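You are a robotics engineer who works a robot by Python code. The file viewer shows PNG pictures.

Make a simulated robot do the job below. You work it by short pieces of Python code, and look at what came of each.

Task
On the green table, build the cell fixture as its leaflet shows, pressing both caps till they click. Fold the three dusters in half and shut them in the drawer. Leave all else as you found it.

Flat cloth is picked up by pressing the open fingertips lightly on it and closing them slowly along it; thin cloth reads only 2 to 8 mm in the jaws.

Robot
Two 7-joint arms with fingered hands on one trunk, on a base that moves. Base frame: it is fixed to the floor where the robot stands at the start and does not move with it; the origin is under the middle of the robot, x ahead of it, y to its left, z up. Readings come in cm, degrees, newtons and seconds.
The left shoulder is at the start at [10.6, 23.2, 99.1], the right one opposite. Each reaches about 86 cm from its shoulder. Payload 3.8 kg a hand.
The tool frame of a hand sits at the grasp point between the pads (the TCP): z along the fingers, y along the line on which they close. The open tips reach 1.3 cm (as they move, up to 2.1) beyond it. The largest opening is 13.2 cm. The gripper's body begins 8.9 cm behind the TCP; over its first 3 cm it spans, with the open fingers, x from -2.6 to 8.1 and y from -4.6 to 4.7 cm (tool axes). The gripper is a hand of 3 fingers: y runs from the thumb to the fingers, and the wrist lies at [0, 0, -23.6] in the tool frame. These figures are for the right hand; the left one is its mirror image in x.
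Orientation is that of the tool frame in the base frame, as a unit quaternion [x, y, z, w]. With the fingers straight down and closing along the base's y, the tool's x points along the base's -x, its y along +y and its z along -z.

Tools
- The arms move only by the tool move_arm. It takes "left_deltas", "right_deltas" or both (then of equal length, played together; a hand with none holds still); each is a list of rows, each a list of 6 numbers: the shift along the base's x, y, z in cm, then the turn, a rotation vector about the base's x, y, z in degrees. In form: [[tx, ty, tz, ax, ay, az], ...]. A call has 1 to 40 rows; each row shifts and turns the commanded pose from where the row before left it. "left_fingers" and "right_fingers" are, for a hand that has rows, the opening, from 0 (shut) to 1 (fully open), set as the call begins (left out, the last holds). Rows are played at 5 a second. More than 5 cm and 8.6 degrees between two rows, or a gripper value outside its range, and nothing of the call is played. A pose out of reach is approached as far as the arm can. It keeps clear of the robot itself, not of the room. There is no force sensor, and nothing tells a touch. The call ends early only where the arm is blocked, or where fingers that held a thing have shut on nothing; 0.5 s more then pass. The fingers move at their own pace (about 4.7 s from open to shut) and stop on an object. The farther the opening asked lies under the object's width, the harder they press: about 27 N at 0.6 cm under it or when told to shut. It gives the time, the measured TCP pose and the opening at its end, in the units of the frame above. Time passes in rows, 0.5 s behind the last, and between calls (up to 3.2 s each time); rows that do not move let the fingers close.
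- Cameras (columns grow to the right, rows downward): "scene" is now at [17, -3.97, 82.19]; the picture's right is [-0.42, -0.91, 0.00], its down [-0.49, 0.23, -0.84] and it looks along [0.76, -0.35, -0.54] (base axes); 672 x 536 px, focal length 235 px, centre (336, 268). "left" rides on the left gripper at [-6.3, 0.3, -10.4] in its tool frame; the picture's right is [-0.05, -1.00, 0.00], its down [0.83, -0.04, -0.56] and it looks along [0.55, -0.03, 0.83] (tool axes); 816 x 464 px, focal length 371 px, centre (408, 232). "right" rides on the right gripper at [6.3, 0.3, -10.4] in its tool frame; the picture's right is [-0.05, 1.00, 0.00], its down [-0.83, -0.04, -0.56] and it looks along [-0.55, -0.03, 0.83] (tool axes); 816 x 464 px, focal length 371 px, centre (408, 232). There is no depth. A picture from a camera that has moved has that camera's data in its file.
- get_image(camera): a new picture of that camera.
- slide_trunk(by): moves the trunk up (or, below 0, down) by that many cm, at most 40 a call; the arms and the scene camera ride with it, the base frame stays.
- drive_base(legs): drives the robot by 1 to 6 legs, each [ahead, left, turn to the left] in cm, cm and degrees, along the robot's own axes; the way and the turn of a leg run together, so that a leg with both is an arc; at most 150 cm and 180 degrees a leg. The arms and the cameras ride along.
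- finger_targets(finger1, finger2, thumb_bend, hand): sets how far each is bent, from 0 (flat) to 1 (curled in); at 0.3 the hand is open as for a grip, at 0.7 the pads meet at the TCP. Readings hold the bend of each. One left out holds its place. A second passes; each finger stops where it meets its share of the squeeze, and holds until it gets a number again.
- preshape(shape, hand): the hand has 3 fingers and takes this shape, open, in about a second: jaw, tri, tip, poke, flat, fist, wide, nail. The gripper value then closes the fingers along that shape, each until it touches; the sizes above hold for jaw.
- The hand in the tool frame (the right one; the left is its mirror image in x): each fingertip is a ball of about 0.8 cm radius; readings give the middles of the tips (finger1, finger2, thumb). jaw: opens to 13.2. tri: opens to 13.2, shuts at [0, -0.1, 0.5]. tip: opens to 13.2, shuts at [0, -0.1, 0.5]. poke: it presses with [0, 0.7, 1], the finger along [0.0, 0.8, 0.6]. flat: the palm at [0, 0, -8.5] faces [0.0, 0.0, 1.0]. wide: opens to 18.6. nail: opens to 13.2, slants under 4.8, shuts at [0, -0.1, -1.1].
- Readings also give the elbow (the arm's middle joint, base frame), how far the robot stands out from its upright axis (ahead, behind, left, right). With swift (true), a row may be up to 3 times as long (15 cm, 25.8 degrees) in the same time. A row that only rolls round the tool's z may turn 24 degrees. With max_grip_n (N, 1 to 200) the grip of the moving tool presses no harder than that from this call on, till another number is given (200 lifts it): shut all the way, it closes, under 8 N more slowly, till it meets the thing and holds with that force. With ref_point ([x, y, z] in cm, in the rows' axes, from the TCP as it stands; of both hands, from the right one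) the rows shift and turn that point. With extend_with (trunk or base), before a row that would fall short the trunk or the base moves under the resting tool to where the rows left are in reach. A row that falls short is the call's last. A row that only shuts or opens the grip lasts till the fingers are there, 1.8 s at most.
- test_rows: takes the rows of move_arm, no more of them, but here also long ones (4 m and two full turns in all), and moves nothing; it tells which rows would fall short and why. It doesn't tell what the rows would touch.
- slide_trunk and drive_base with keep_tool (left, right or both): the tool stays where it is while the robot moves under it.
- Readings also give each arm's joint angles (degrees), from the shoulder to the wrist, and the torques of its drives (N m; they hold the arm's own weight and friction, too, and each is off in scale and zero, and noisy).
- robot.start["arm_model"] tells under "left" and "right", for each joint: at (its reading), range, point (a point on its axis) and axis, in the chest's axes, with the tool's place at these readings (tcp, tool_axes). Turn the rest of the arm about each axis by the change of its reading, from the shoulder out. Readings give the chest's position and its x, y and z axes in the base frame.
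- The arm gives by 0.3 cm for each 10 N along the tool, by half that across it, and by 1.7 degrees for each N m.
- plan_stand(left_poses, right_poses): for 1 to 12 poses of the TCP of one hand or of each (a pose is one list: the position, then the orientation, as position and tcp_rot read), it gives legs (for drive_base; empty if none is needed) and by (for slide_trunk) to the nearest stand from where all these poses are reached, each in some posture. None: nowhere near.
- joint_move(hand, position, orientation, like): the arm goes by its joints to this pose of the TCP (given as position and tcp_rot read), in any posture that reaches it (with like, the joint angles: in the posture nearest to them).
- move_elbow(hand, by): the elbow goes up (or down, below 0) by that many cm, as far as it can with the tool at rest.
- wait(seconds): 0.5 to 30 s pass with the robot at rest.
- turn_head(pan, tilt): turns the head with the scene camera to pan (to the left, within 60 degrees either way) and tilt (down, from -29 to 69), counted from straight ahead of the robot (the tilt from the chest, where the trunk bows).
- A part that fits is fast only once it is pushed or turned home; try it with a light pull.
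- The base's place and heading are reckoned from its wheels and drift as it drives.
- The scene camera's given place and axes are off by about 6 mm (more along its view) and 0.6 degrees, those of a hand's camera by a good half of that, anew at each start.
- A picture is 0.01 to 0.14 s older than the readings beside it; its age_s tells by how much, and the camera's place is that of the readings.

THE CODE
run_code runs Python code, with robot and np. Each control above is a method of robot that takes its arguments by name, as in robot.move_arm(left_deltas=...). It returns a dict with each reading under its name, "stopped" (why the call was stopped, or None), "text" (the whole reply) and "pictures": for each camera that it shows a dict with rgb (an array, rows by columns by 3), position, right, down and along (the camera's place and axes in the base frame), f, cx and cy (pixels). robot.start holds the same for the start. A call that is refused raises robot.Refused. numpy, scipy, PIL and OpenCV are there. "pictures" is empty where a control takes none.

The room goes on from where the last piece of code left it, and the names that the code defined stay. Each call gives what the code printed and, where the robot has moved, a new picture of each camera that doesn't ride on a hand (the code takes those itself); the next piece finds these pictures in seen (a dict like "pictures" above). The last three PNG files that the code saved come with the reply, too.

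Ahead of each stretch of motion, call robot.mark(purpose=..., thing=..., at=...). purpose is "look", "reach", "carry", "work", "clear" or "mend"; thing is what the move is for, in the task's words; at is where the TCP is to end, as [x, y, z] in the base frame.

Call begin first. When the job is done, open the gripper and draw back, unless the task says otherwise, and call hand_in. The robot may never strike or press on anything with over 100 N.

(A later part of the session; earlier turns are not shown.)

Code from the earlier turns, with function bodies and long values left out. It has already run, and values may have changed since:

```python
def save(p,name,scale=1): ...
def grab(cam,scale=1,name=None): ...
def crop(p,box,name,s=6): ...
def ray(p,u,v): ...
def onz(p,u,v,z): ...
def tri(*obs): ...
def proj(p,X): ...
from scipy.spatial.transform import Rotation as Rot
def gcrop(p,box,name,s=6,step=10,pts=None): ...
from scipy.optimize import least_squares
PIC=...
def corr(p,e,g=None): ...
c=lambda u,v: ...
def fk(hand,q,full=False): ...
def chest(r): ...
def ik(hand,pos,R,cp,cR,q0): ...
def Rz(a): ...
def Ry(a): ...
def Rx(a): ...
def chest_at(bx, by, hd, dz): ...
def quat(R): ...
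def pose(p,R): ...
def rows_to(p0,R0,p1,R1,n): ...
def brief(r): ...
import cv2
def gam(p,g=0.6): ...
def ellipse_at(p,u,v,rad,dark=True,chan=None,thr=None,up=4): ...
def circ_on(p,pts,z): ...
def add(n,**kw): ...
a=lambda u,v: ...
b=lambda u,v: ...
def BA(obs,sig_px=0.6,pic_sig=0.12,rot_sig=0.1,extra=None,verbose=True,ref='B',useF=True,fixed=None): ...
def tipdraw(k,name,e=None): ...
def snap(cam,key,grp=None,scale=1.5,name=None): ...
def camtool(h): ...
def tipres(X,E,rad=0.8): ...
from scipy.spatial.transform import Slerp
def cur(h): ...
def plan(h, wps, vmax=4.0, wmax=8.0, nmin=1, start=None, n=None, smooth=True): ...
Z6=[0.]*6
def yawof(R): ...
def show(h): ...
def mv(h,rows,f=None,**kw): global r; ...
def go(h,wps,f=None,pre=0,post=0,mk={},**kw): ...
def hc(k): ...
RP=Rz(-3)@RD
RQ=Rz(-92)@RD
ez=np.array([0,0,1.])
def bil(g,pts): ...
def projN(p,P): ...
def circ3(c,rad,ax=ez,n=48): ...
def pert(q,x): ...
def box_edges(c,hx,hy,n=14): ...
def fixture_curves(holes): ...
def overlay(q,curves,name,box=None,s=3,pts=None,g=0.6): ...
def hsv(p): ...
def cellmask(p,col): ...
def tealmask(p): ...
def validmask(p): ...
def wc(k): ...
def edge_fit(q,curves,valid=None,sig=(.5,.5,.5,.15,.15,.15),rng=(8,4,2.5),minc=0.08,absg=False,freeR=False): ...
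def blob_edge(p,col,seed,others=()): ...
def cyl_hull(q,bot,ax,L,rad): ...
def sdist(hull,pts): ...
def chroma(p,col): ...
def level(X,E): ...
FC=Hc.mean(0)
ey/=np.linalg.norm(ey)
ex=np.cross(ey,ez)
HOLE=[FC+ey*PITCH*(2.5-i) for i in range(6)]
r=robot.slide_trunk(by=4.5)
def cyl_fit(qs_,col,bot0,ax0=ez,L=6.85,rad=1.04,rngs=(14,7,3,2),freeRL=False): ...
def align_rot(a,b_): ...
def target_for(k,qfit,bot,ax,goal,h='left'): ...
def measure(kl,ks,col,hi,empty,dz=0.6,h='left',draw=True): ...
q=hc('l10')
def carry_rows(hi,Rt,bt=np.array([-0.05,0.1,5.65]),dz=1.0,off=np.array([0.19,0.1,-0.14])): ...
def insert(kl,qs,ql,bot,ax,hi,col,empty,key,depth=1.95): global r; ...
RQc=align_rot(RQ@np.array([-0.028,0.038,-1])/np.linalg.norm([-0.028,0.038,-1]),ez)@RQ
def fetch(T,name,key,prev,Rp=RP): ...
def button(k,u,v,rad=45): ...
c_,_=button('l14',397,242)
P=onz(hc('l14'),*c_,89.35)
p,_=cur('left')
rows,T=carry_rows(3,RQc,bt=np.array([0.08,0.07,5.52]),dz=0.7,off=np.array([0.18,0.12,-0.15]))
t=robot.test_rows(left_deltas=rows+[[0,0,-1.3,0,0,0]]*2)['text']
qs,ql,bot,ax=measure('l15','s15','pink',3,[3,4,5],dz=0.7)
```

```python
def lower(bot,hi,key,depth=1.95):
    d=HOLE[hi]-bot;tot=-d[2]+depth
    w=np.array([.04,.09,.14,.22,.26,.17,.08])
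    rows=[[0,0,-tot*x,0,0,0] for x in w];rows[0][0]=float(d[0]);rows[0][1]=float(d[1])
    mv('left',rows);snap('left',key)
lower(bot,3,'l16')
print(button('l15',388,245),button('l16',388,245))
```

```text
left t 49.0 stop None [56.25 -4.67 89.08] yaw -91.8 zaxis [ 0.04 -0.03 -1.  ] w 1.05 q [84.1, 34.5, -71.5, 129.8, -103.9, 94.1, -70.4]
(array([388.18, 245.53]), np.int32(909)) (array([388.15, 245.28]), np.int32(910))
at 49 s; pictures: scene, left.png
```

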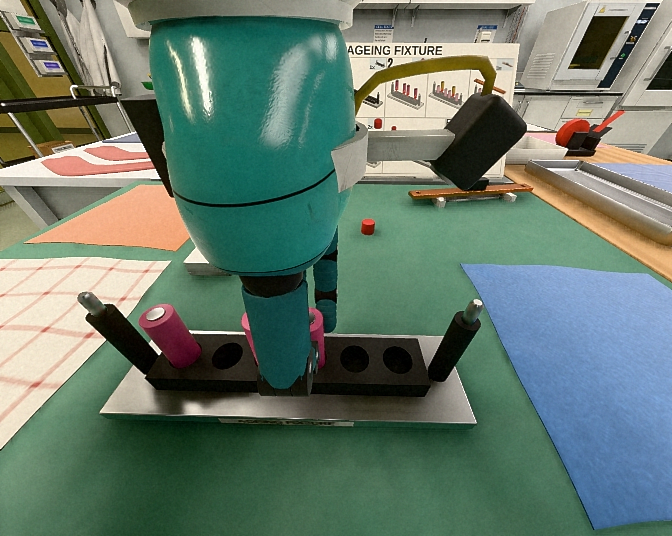

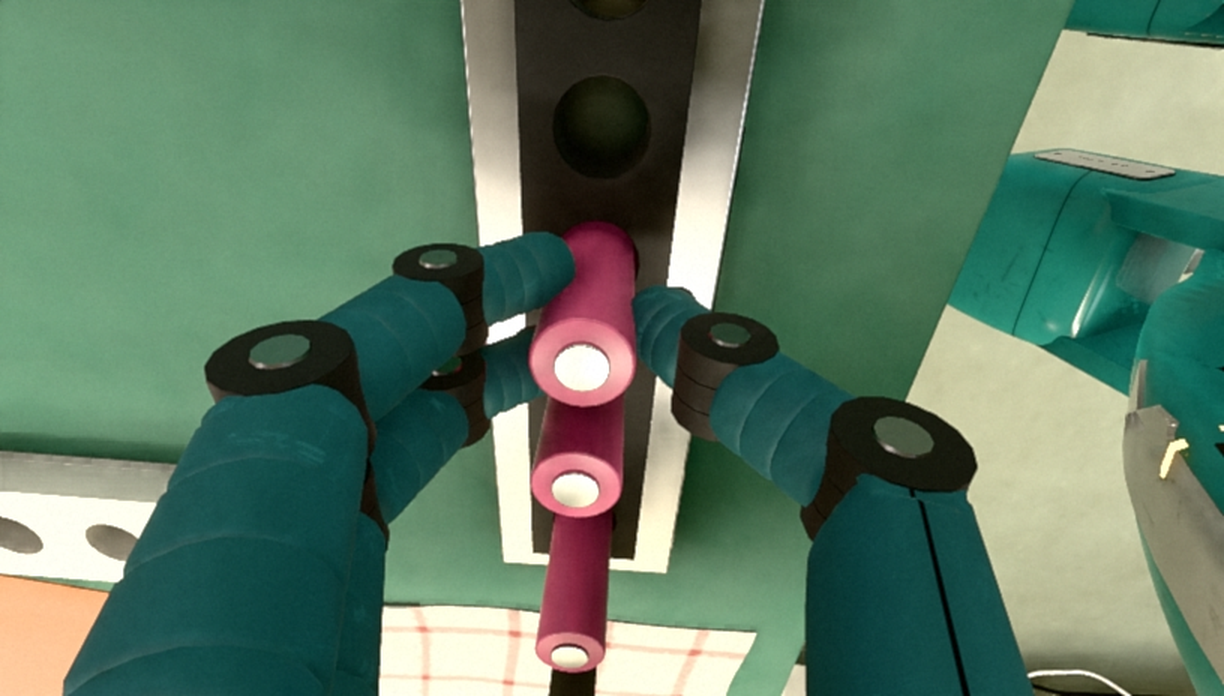

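```python
def grip_and_carry(kf,hi,name,col,empty,key,Rt=None,tol=0.25):
    Rt=RQc if Rt is None else Rt
    c_,A_=button(kf,397,242);P=onz(hc(kf),*c_,89.35);p,_=cur('left');print('cell-tcp',P-p,A_)
    assert abs(P[0]-p[0])<tol and abs(P[1]-p[1]-0.25)<tol
    mv('left',[Z6]*3,f=0.0,max_grip_n=12);print(r['left_fingertips'])
    rows,T=carry_rows(hi,Rt,bt=np.array([0.1,0.07,5.55]),dz=0.7,off=np.array([0.17,0.12,-0.15]))
    robot.mark(purpose="carry", thing=name, at=list(map(float,T-[0,0,2.6])))
    t=robot.test_rows(left_deltas=rows+[[0,0,-1.3,0,0,0]]*2)['text']
    assert t.startswith('every') and r['left_grip_width']>0.9,t
    mv('left',rows);snap('left','l'+key);snap('scene','s'+key,scale=0)
    return measure('l'+key,'s'+key,col,hi,empty,dz=0.7)
fetch((86.25,8.88,88.2),'fourth pink cell','l17','third pink cell')
c_,A_=button('l17',403,75);print('next',onz(hc('l17'),*c_,89.35),A_)
qs,ql,bot,ax=grip_and_carry('l17',5,'fourth pink cell','pink',[1,4,5],'18')
```

```text
left t 50.4 stop None [56.25 -4.68 89.1 ] yaw -91.8 zaxis [ 0.04 -0.03 -1.  ] w 4.21 q [84.1, 34.5, -71.4, 129.8, -103.9, 94.2, -70.4]
left t 53.9 stop None [86.2   8.87 88.17] yaw -2.9 zaxis [-0. -0. -1.] w 4.21 q [84.4, 40.7, -63.8, 68.8, -99.6, 89.5, -48.0]
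next [90.72  8.87 89.35] 1883
cell-tcp [-0.03  0.2   1.18] 683
left t 56.1 stop None [86.2   8.88 88.19] yaw -2.9 zaxis [-0. -0. -1.] w 1.21 q [84.4, 40.7, -63.8, 68.9, -99.6, 89.5, -47.9]
[[-1.22, 1.45, 0.59], [1.23, 1.35, 0.53], [0.0, -1.38, 0.45]]
left t 59.7 stop None [ 55.89 -11.42  91.65] yaw -92.0 zaxis [ 0.04 -0.04 -1.  ] w 1.21 q [91.4, 23.6, -70.8, 120.5, -100.2, 94.4, -67.4]
Traceback (most recent call last):
  File "code28", line 4, in measure
    ql,xl,Tl,el=edge_fit(wc(kl),fixture_curves([i for i in empty if i>=hi-1 and i<=hi+3]),validmask(PIC[kl]),sig=(.3,.3,.05,.08,.08,.08),rng=(10,5,3,2),absg=True)
                ~~~~~~~~^^^^^^^^^^^^^^^^^^^^^^^^^^^^^^^^^^^^^^^^^^^^^^^^^^^^^^^^^^^^^^^^^^^^^^^^^^^^^^^^^^^^^^^^^^^^^^^^^^^^^^^^^^^^^^^^^^^^^^^^^^^^^^^^^^^^^^^^^^
  File "code22", line 23, in edge_fit
    sol=least_squares(f,x,loss='soft_l1',f_scale=0.7,x_scale=sig);x=sol.x
  File "code22", line 22, in <lambda>
    f=lambda x:np.r_[np.sum((projN(pert(q,x),P+Dv*x[6])-T)*N,1)/1.0,x/sig]
                             ~~~~~^^^^^^^^^^^^^^^^^^^^^
  File "code21", line 10, in projN
    d=np.asarray(P,float)-p['position'];z=d@p['along']
      ~~~~~~~~~~~~~~~~~~~^~~~~~~~~~~~~~
ValueError: operands could not be broadcast together with shapes (0,) (3,)
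at 60 s; pictures: scene, left.png
```

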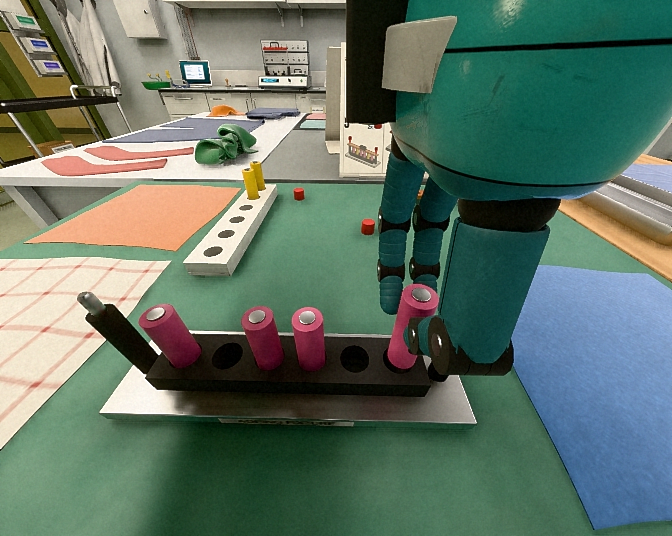

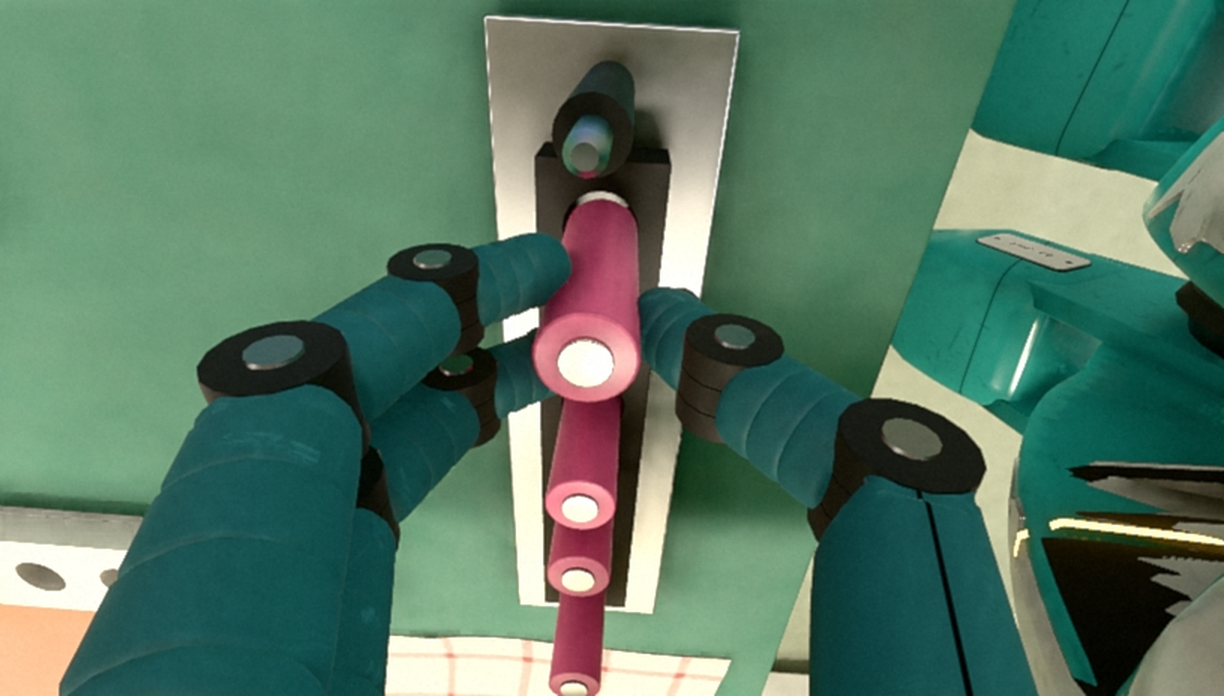

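```python
def rect(c,hx,hy,step=0.3):
    pts=[];cs=[c+sx*hx*ex+sy*hy*ey for sx,sy in ((1,1),(1,-1),(-1,-1),(-1,1),(1,1))]
    for A_,B_ in zip(cs[:-1],cs[1:]):
        n=int(np.linalg.norm(B_-A_)/step);pts+=list(A_+(B_-A_)*(np.arange(n)[:,None]+.5)/n)
    return np.array(pts)
BLK=rect(FC,1.95,10.54);PLT=rect(FC+[0,0,83.2-FC[2]],3.66,13.93)
def handfit(kl,holes):
    p=PIC[kl];h=hsv(p);m=cellmask(p,'pink')|cellmask(p,'yellow')|((h[...,0]>84)&(h[...,0]<105)&(h[...,1]>110)&(p['rgb'].max(2)>35))
    m=cv2.morphologyEx(m.astype(np.uint8),cv2.MORPH_OPEN,np.ones((3,3),np.uint8))
    val=1.-cv2.dilate(m,np.ones((2,2),np.uint8)).astype(np.float32)
    q0=pert(wc(kl),np.array([-.04,.08,0,0,0,0])) if PIC[kl]['cam']=='left' else wc(kl)
    g=lambda q,rng:edge_fit2(q,[BLK,PLT]+fixture_curves(holes),val,rng)
    return g(q0,(4,3,2))
def edge_fit2(q,curves,valid,rng,sig=(.3,.3,.08,.1,.1,.1),minc=0.15):
    g=np.log(cv2.GaussianBlur(q['rgb'].astype(np.float32).mean(2),(0,0),0.7)+40)
    x=np.zeros(6);H,W=g.shape;sig=np.array(sig)
    for rg in rng:
        qq=pert(q,x);P=[];T=[];N=[]
        for c in curves:
            uv=projN(qq,c);t=np.roll(uv,-1,0)-np.roll(uv,1,0);n=np.c_[t[:,1],-t[:,0]];n/=np.linalg.norm(n,axis=1)[:,None]
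            s=np.arange(-rg,rg+.01,.25)
            for P3,u,nn in zip(c,uv,n):
                if not(2<u[0]<W-2 and 2<u[1]<H-2) or (P3-qq['position'])@qq['along']<1: continue
                L=u+np.outer(s,nn)
                if valid is not None and bil(valid,L).min()<.5: continue
                gr=np.abs(bil(g,L+.75*nn)-bil(g,L-.75*nn));j=np.argmax(gr)
                if gr[j]<minc or j in(0,len(s)-1): continue
                P.append(P3);T.append(L[j]);N.append(nn)
        P,T,N=map(np.array,(P,T,N))
        f=lambda x:np.r_[np.sum((projN(pert(q,x),P)-T)*N,1)/1.0,x/sig]
        sol=least_squares(f,x,loss='soft_l1',f_scale=0.7,x_scale=sig);x=sol.x
    return pert(q,x),x,T,np.median(np.abs(sol.fun[:-6]))
for k,hs in (('l15',[]),('l15',[3,4,5]),('l12',[]),('l18',[5])):
    ql,xl,Tl,el=handfit(k,hs);print(k,xl,len(Tl),el)
def measure(kl,ks,col,hi,empty,dz=0.6,draw=True):
    qs,xs,Ts,es=edge_fit2(wc(ks),fixture_curves(empty)+[BLK],validmask(PIC[ks]),(3,2),sig=(.1,.1,.1,.05,.05,.05),minc=.1)
    ql,xl,Tl,el=handfit(kl,[i for i in empty if i>=hi])
    print('scene fit',xs[:6],len(Ts),round(es,2),'hand fit',xl[:6],len(Tl),round(el,2))
    bot,ax,L_,rad_,TT,e_=cyl_fit([qs,ql],col,HOLE[hi]+[0,0,dz],L=6.8,rad=1.04,rngs=(7,4,3,2))
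    print('foot-hole',bot-HOLE[hi],'lean',np.degrees(ax[:2]),round(e_,2),[len(t) for t in TT])
    if draw:
        u,v=proj(qs,HOLE[hi]+[0,0,3]).astype(int)
        overlay(qs,[cyl_hull(qs,bot,ax,L_,rad_),BLK]+fixture_curves(empty),'c1.png',(max(u-90,0),max(v-90,0),u+90,v+80),4,TT[0])
        overlay(ql,[cyl_hull(ql,bot,ax,L_,rad_),BLK,PLT]+fixture_curves(empty),'c2.png',(300,0,500,320),3,np.vstack([TT[1],Tl]))
    return qs,ql,bot,ax
qs,ql,bot,ax=measure('l18','s18','pink',5,[1,4,5],dz=0.7)
```

```text
l15 [ 0.01  0.22 -0.18  0.04 -0.05 -0.03] 214 0.2552539333953653
l15 [-0.   -0.06 -0.21  0.45 -0.08 -0.01] 270 0.26599479985449304
l12 [ 0.    0.17 -0.21  0.02 -0.06  0.02] 156 0.24688310745046388
l18 [ 0.03  0.   -0.16  0.23 -0.02 -0.02] 302 0.30227760191693814
scene fit [ 0.    0.02 -0.05  0.01  0.    0.  ] 223 0.23 hand fit [ 0.03  0.   -0.16  0.23 -0.02 -0.02] 302 0.3
foot-hole [-0.08 -0.14  0.74] lean [-0.6   0.77] 0.24 [48, 59]
at 60 s; pictures: c1.png, c2.png
```

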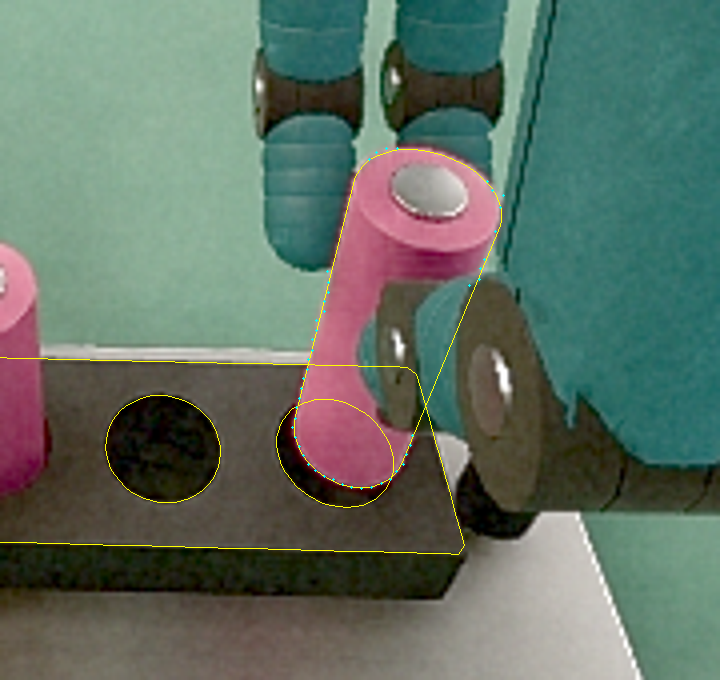

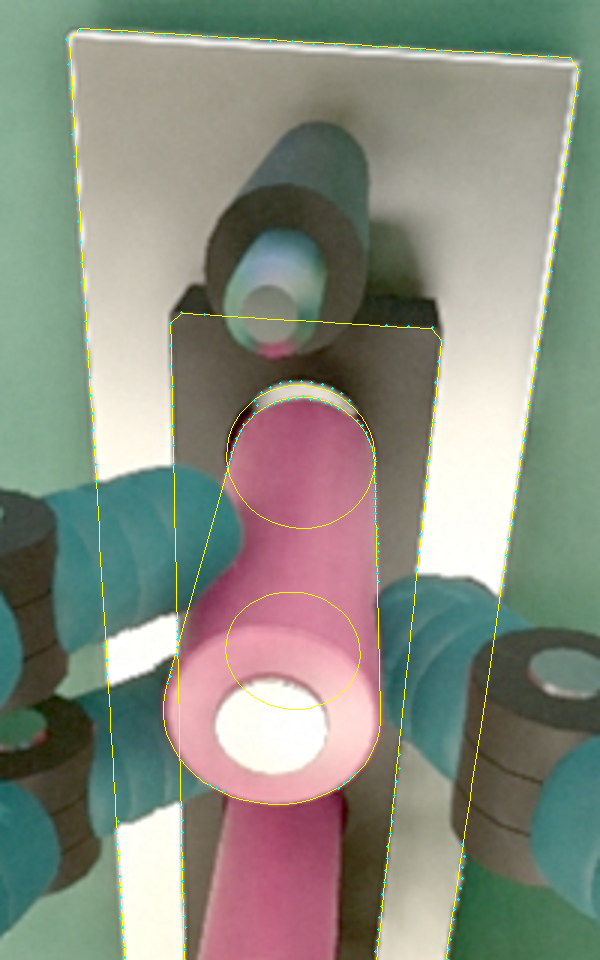

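```python
lower(bot,5,'l19')
print(button('l18',390,242),button('l19',390,242))
p,R=cur('left')
for T in ((90.72,8.62,88.2),(95.2,8.4,88.2)):
    print(robot.test_rows(left_deltas=rows_to(p,R,p+[0,0,6],R,1)+rows_to(p+[0,0,6],R,np.array(T)+[0,0,5],RP,3)+[[0,0,-5,0,0,0]])['text'])
```

```text
left t 61.5 stop None [ 56.06 -11.29  89.04] yaw -92.1 zaxis [ 0.04 -0.04 -1.  ] w 1.21 q [89.1, 23.5, -73.8, 119.8, -103.8, 92.5, -68.3]
(array([390.9 , 242.37]), np.int32(932)) (array([396.28, 242.24]), np.int32(1261))
every row is in reach
left fingertips at the last pose, as now bent (base frame): [[92.0, 10.1, 87.5], [89.5, 10.0, 87.6], [90.6, 7.3, 87.7]]
left hand would fall short: row 4, 5 (row 4: the arm is stretched; short by 1.0 cm and 2.0 degrees; the last pose is in reach with the trunk moved by -5.0 cm; with extend_with the robot looks for a place from which the rows are in reach)
left fingertips at the last pose, as now bent (base frame): [[96.5, 9.8, 87.5], [94.0, 9.8, 87.6], [95.1, 7.0, 87.7]]
at 62 s; pictures: scene, left.png
```

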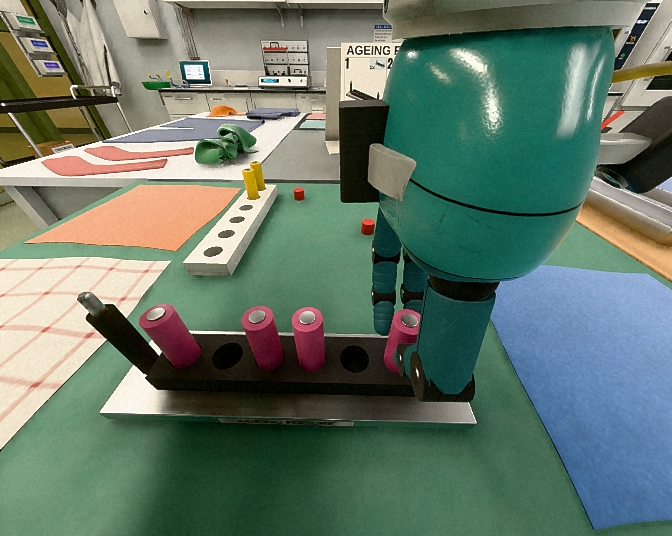

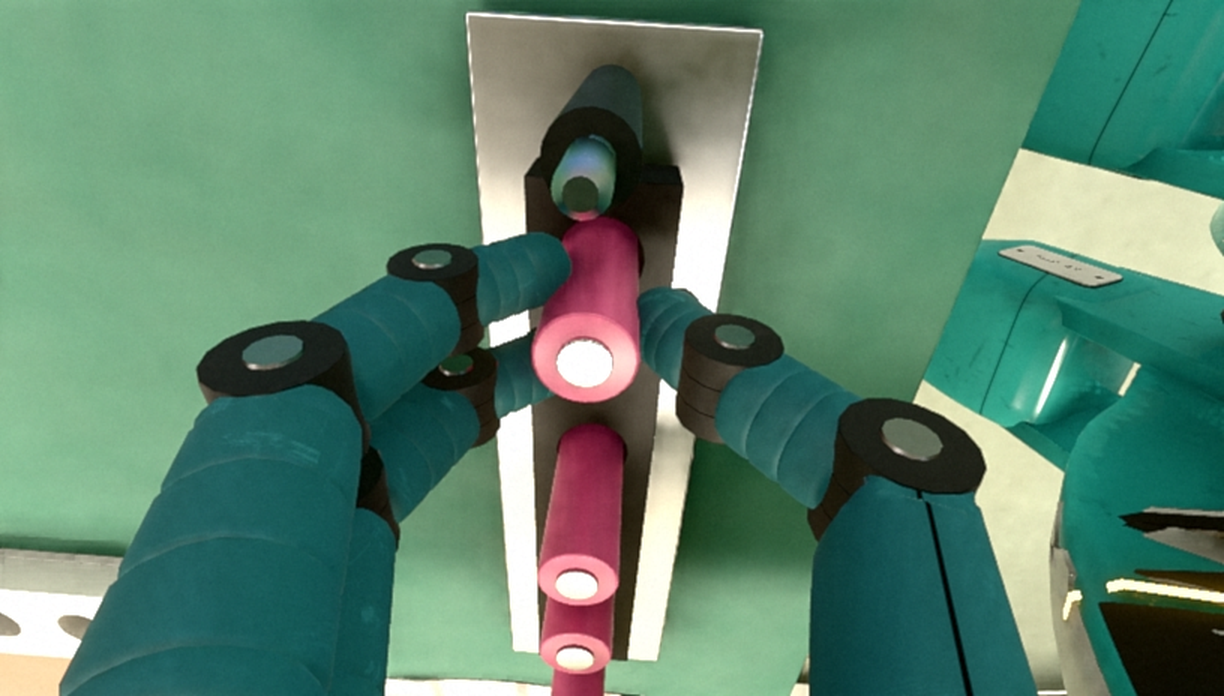

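```python
fetch((90.72,8.65,88.2),'first yellow cell','l20','fourth pink cell')
c_,A_=button('l20',403,75);print('next',onz(hc('l20'),*c_,89.35),A_)
qs,ql,bot,ax=grip_and_carry('l20',1,'first yellow cell','yellow',[1,4],'21')
```

```text
left t 63.1 stop None [ 56.05 -11.27  88.99] yaw -92.0 zaxis [ 0.04 -0.04 -1.  ] w 4.21 q [89.0, 23.5, -73.8, 119.9, -103.8, 92.5, -68.2]
left t 66.7 stop None [90.77  8.69 88.17] yaw -3.1 zaxis [-0. -0. -1.] w 4.21 q [89.3, 32.5, -65.9, 48.2, -98.5, 87.8, -59.5]
next [95.26  8.6  89.35] 1842
cell-tcp [-0.04  0.14  1.18] 764
left t 68.8 stop None [90.77  8.67 88.23] yaw -3.1 zaxis [-0. -0. -1.] w 1.29 q [89.3, 32.6, -65.9, 48.3, -98.5, 87.8, -59.4]
[[-1.21, 1.37, 0.48], [1.25, 1.35, 0.46], [-0.03, -1.55, 0.4]]
left t 72.5 stop None [56.29  2.09 91.56] yaw -92.2 zaxis [ 0.04 -0.03 -1.  ] w 1.29 q [81.4, 48.1, -65.6, 139.3, -99.4, 94.8, -75.1]
scene fit [ 0.    0.01 -0.06  0.01  0.   -0.01] 155 0.16 hand fit [ 0.01  0.11 -0.19  0.07 -0.01  0.08] 134 0.26
foot-hole [-0.28 -0.08  0.6 ] lean [-0.98  0.05] 0.28 [64, 112]
at 72 s; pictures: scene, left.png, c1.png, c2.png
```

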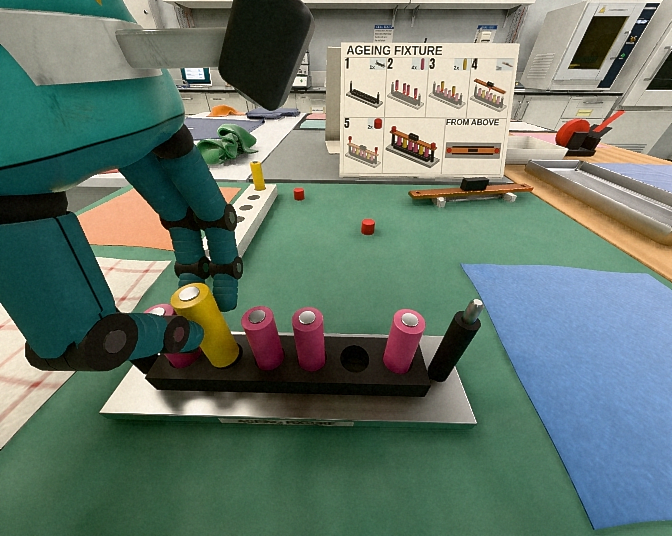

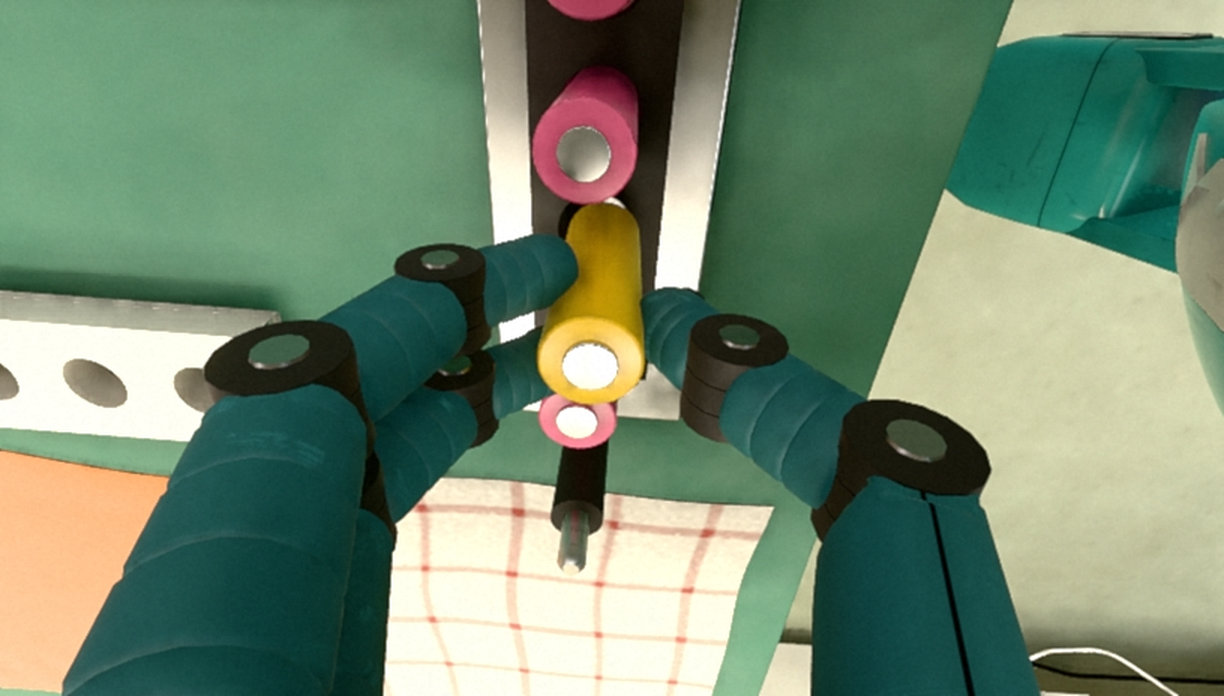

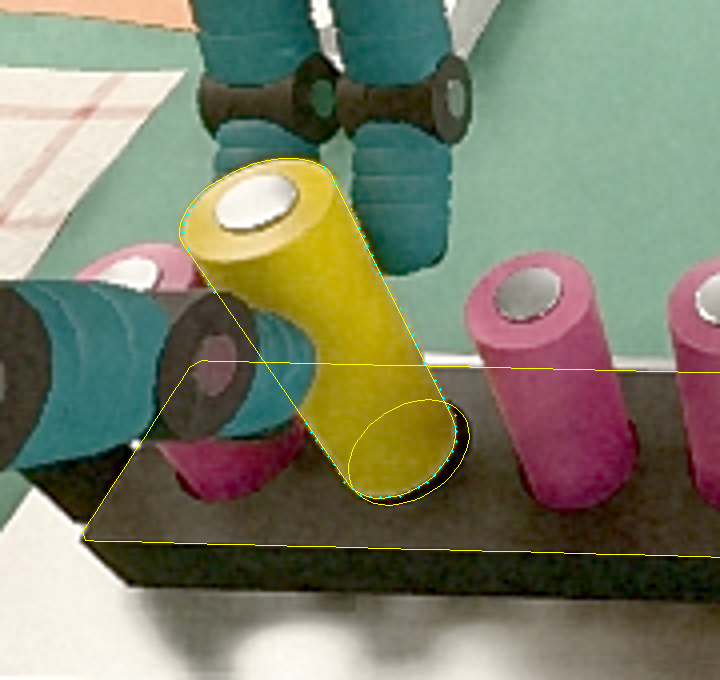

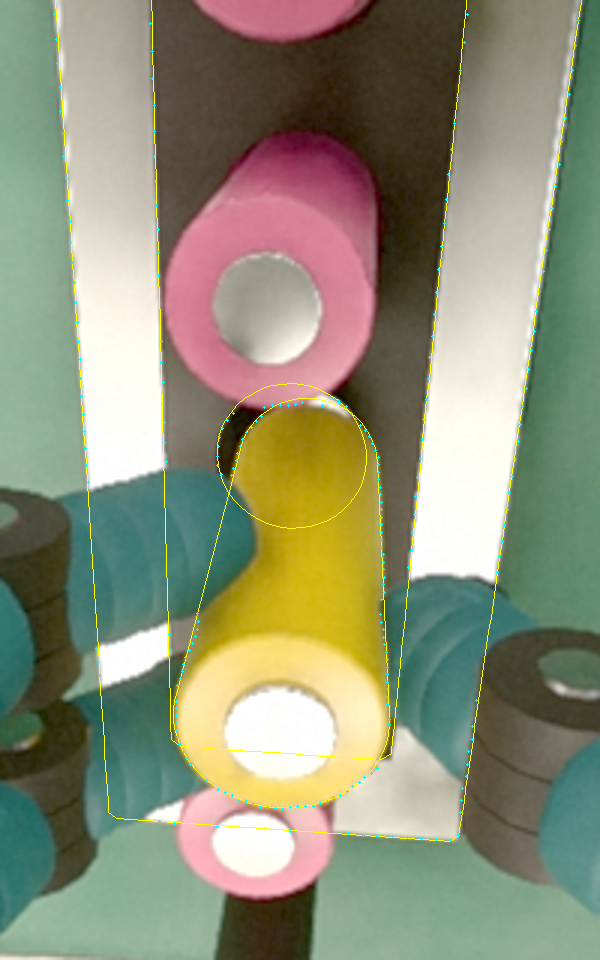

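```python
mv('left',[[0.21,0.06,-0.08,0,0,0],[0,0,-0.15,0,0,0],[0,0,-0.3,0,0,0],[0,0,-0.55,0,0,0],[0,0,-0.7,0,0,0],[0,0,-0.55,0,0,0],[0,0,-0.25,0,0,0]])
snap('left','l22')
gcrop(PIC['l21'],(330,100,460,290),'c1.png',4);gcrop(PIC['l22'],(330,100,460,290),'c2.png',4)
```

```text
left t 74.2 stop None [56.6   2.16 89.08] yaw -92.0 zaxis [ 0.04 -0.03 -1.  ] w 1.29 q [78.6, 47.8, -68.4, 138.2, -104.2, 93.4, -76.6]
at 74 s; pictures: scene, left.png, c1.png, c2.png
```

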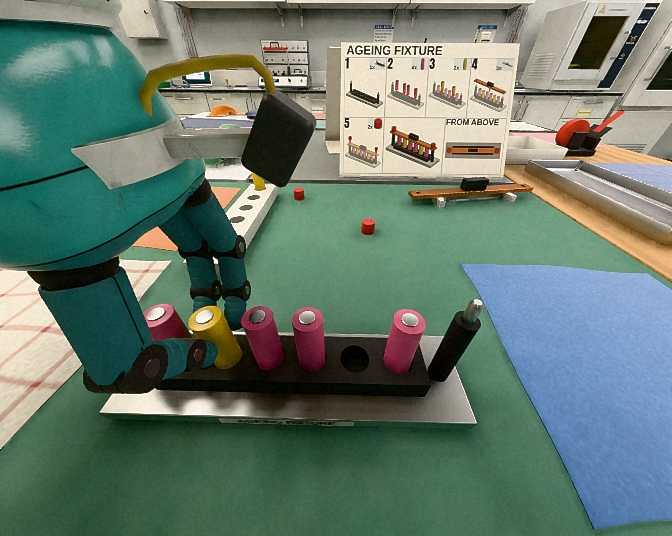

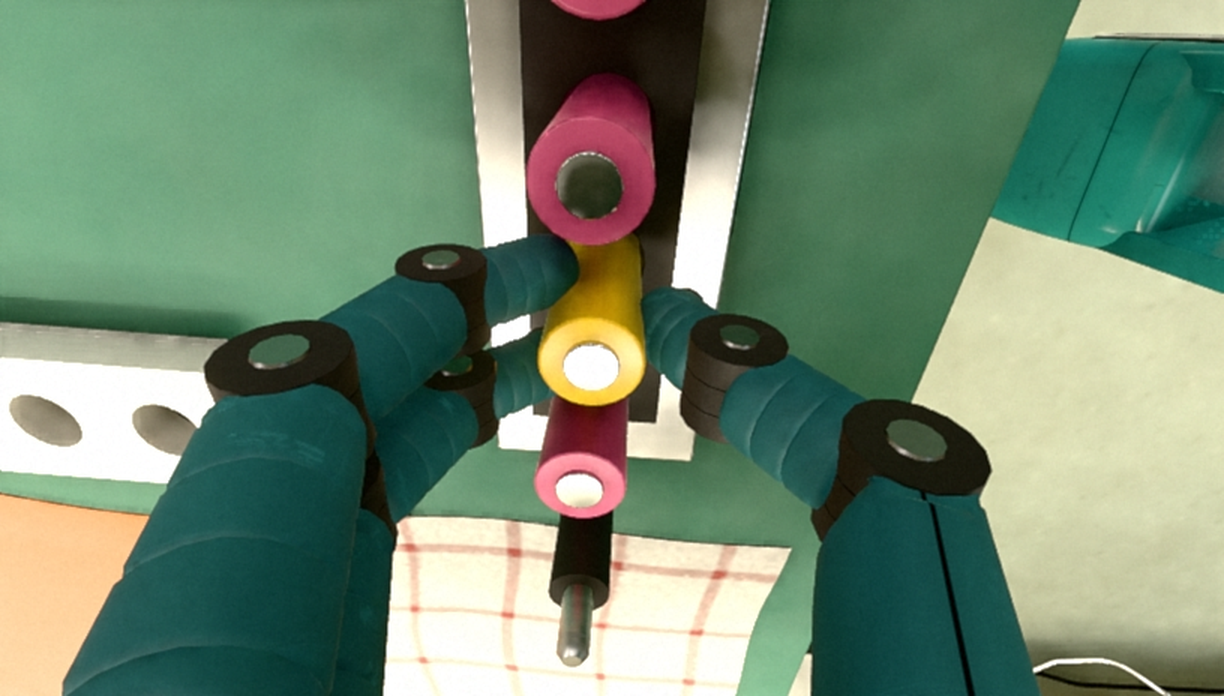

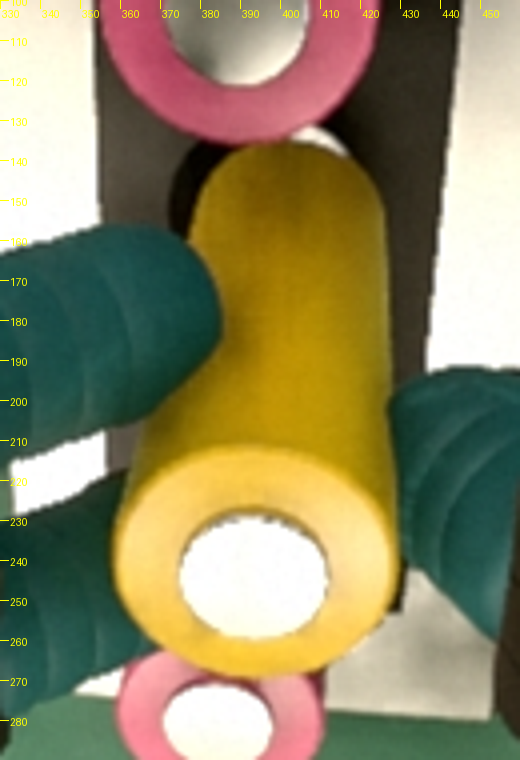

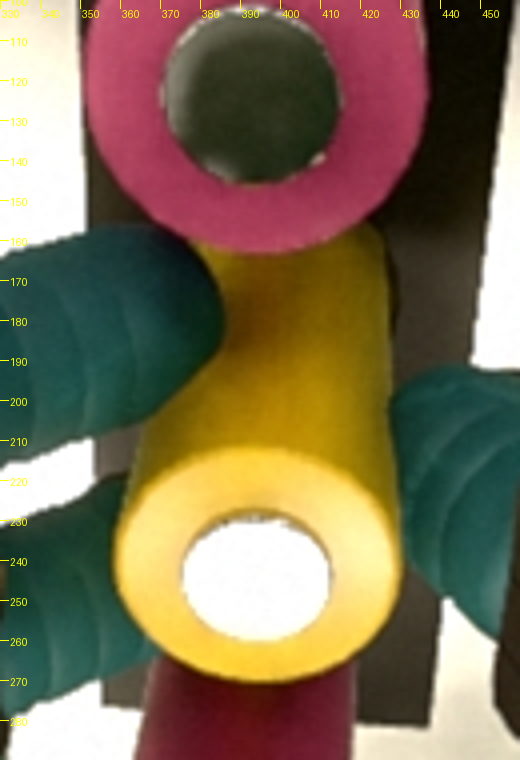

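```python
p,R=cur('left')
robot.mark(purpose="clear", thing="first yellow cell", at=list(map(float,p+[0,0,4])))
mv('left',[Z6]*2,f=0.32)
T=np.array([95.26,8.38,88.2])
robot.mark(purpose="reach", thing="second yellow cell", at=list(map(float,T)))
sl=Slerp([0,1],Rot.from_matrix([R,RP]))
go('left',[(p+[0.1,0,3.5],R),(p+[5,1,6.5],sl(.12).as_matrix()),((88,7.6,100.5),RP)],vmax=3.8)
r=robot.slide_trunk(by=-5.5);show('left');print(r['chest position'])
rows=plan('left',[(T+[-1.0,0,5.5],RP),(T+[0,0,3.5],RP),(T,RP)],vmax=2.5)
t=robot.test_rows(left_deltas=rows)['text'];print(t)
assert t.startswith('every')
mv('left',rows);snap('left','l23')
c_,A_=button('l23',397,242);P=onz(hc('l23'),*c_,89.35);p,_=cur('left');print('cell-tcp',P-p,A_)
rows,T=carry_rows(4,RQc,bt=np.array([0.1,0.07,5.55]),dz=0.7,off=np.array([0.17,0.12,-0.15]))
print(robot.test_rows(left_deltas=rows+[[0,0,-1.3,0,0,0]]*2)['text'])
```

```text
left t 75.8 stop None [56.6   2.16 89.07] yaw -92.0 zaxis [ 0.04 -0.03 -1.  ] w 4.21 q [78.6, 47.7, -68.4, 138.1, -104.3, 93.4, -76.6]
left t 79.0 stop None [ 87.95   7.63 100.47] yaw -2.9 zaxis [-0.01  0.   -1.  ] w 4.21 q [97.1, 39.3, -61.6, 60.8, -94.2, 100.4, -50.8]
left t 80.2 stop None [87.96  7.64 95.14] yaw -2.9 zaxis [-0.  0. -1.] w 4.21 q [106.0, 47.7, -61.4, 73.4, -91.6, 101.2, -43.5]
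[31.3, -6.0, 110.94]
every row is in reach
left fingertips at the last pose, as now bent (base frame): [[96.6, 11.2, 87.4], [94.2, 11.3, 87.5], [95.1, 5.4, 87.6]]
left t 81.9 stop None [95.32  8.32 88.02] yaw -2.9 zaxis [ 0.  0. -1.] w 4.21 q [105.6, 34.9, -65.7, 43.2, -96.7, 92.7, -61.8]
cell-tcp [-0.17  0.31  1.33] 796
every row is in reach
left fingertips at the last pose, as now bent (base frame): [[58.9, -9.3, 88.6], [59.0, -6.9, 88.6], [53.1, -7.9, 88.5]]
at 82 s; pictures: scene, left.png
```

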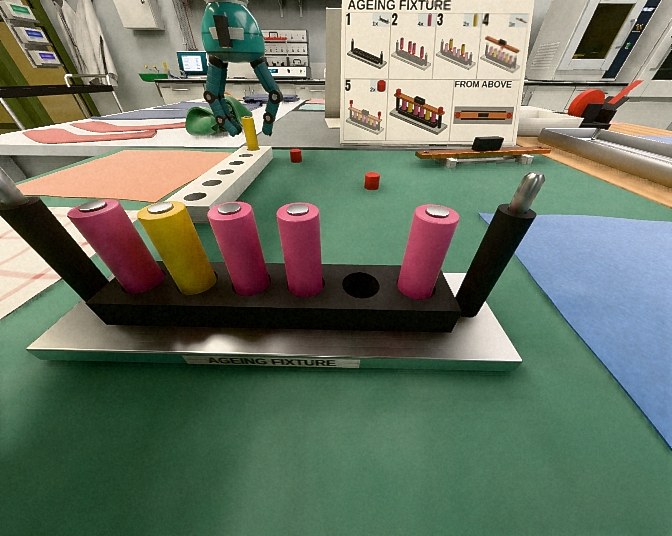

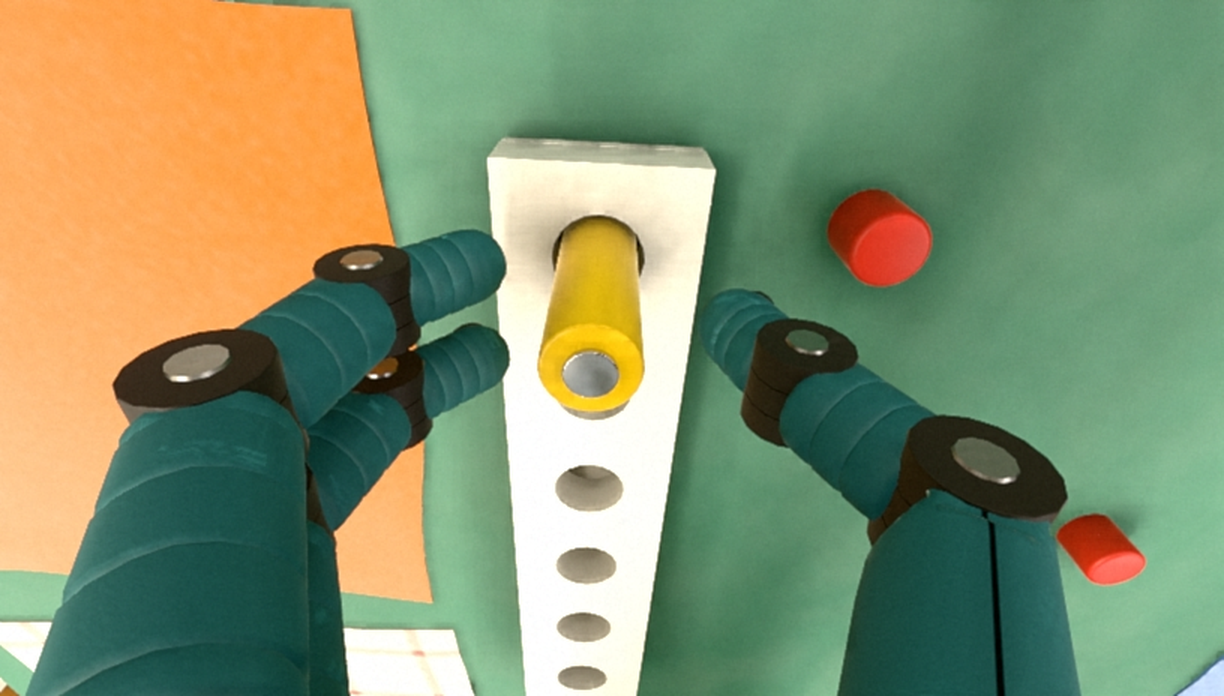

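```python
mv('left',[[-0.1,0,0.15,0,0,0],Z6,Z6],f=0.0,max_grip_n=12);print(r['left_fingertips'])
p,R=cur('left');Rt=RQc;T=HOLE[4]+[0,0,0.7]-np.array([0.17,0.12,-0.15])-Rt@np.array([0.1,0.1,5.55])
sl=Slerp([0,1],Rot.from_matrix([R,Rt]))
rows=plan('left',[(p+[0,0,3.0],R),(p+[-2.5,-1.5,6.5],sl(0.08).as_matrix()),((65,T[1]+1.2,96.5),sl(0.9).as_matrix()),(T+[0.4,0,2.4],Rt),(T,Rt)],vmax=3.4)
robot.mark(purpose="carry", thing="second yellow cell", at=list(map(float,T-[0,0,2.6])))
t=robot.test_rows(left_deltas=rows+[[0,0,-1.3,0,0,0]]*2)['text']
assert t.startswith('every') and r['left_grip_width']>0.9,t
mv('left',rows);snap('left','l24');snap('scene','s24',scale=0)
qs,ql,bot,ax=measure('l24','s24','yellow',4,[4],dz=0.7)
```

```text
left t 82.9 stop None [95.23  8.33 88.2 ] yaw -2.9 zaxis [-0. -0. -1.] w 1.72 q [105.7, 35.3, -65.6, 44.0, -96.6, 92.9, -61.4]
[[-1.2, 1.57, 0.53], [1.2, 1.81, 0.49], [-0.06, -1.77, 0.41]]
left t 86.5 stop None [55.97 -7.95 91.62] yaw -92.2 zaxis [ 0.04 -0.03 -1.  ] w 1.01 q [108.9, 32.3, -66.0, 130.9, -88.3, 95.7, -59.8]
scene fit [ 0.    0.01 -0.03 -0.    0.    0.  ] 101 0.23 hand fit [ 0.01 -0.02 -0.19  0.26 -0.07  0.06] 241 0.26
foot-hole [-0.38  0.14  0.57] lean [ 0.47 -0.77] 0.2 [72, 99]
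at 86 s; pictures: scene, left.png, c1.png, c2.png
```

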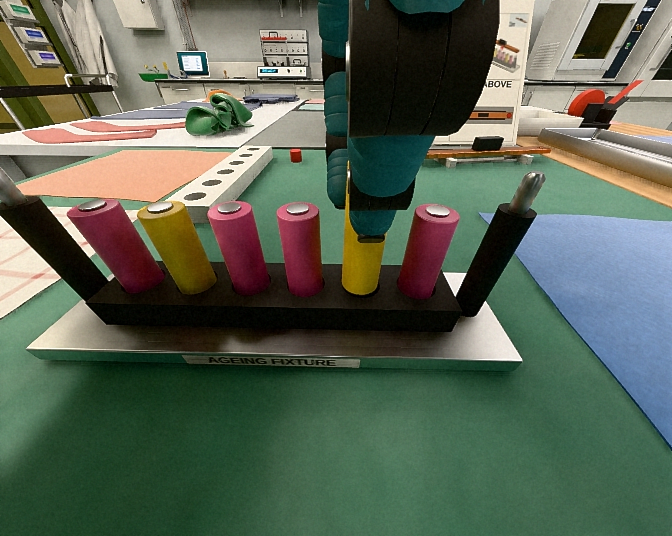

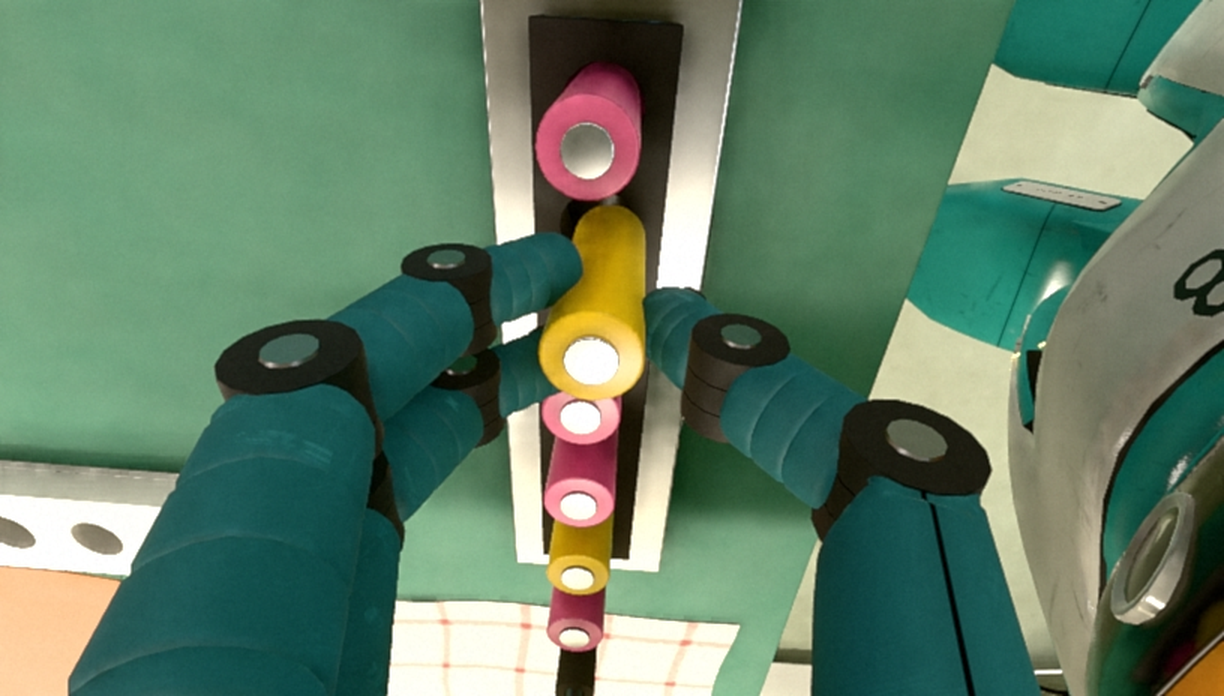

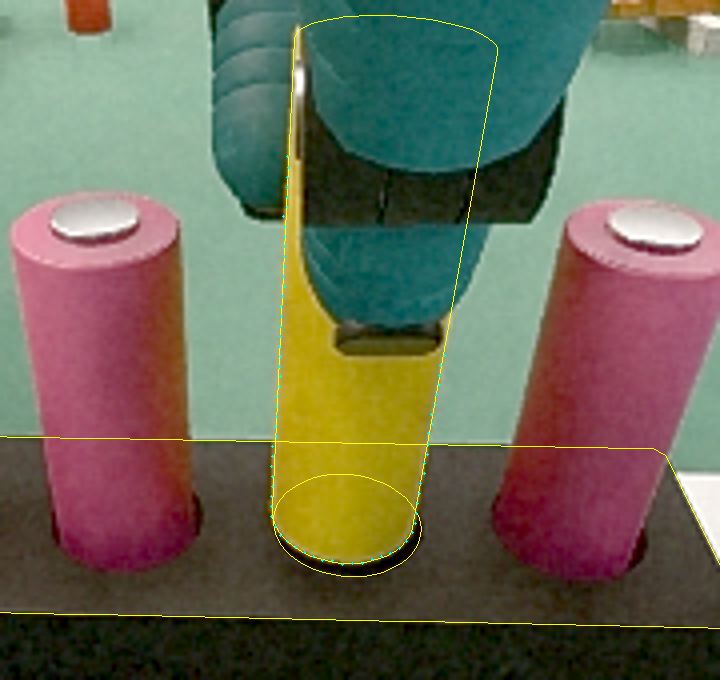

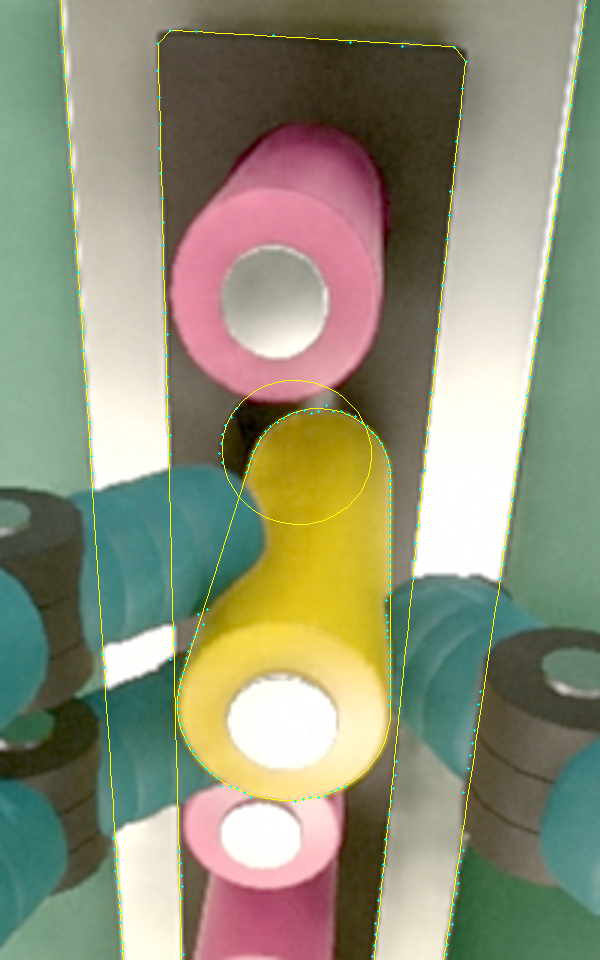

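```python
mv('left',[[0.31,-0.15,-0.05,0,0,0],[0,0,-0.12,0,0,0],[0,0,-0.3,0,0,0],[0,0,-0.55,0,0,0],[0,0,-0.7,0,0,0],[0,0,-0.55,0,0,0],[0,0,-0.25,0,0,0]])
snap('left','l25');snap('right','r25')
```

```text
left t 88.0 stop None [56.31 -8.17 89.19] yaw -92.2 zaxis [ 0.04 -0.03 -1.  ] w 1.01 q [107.1, 32.0, -69.6, 130.4, -92.3, 93.6, -60.5]
at 88 s; pictures: scene, left.png, right.png
```

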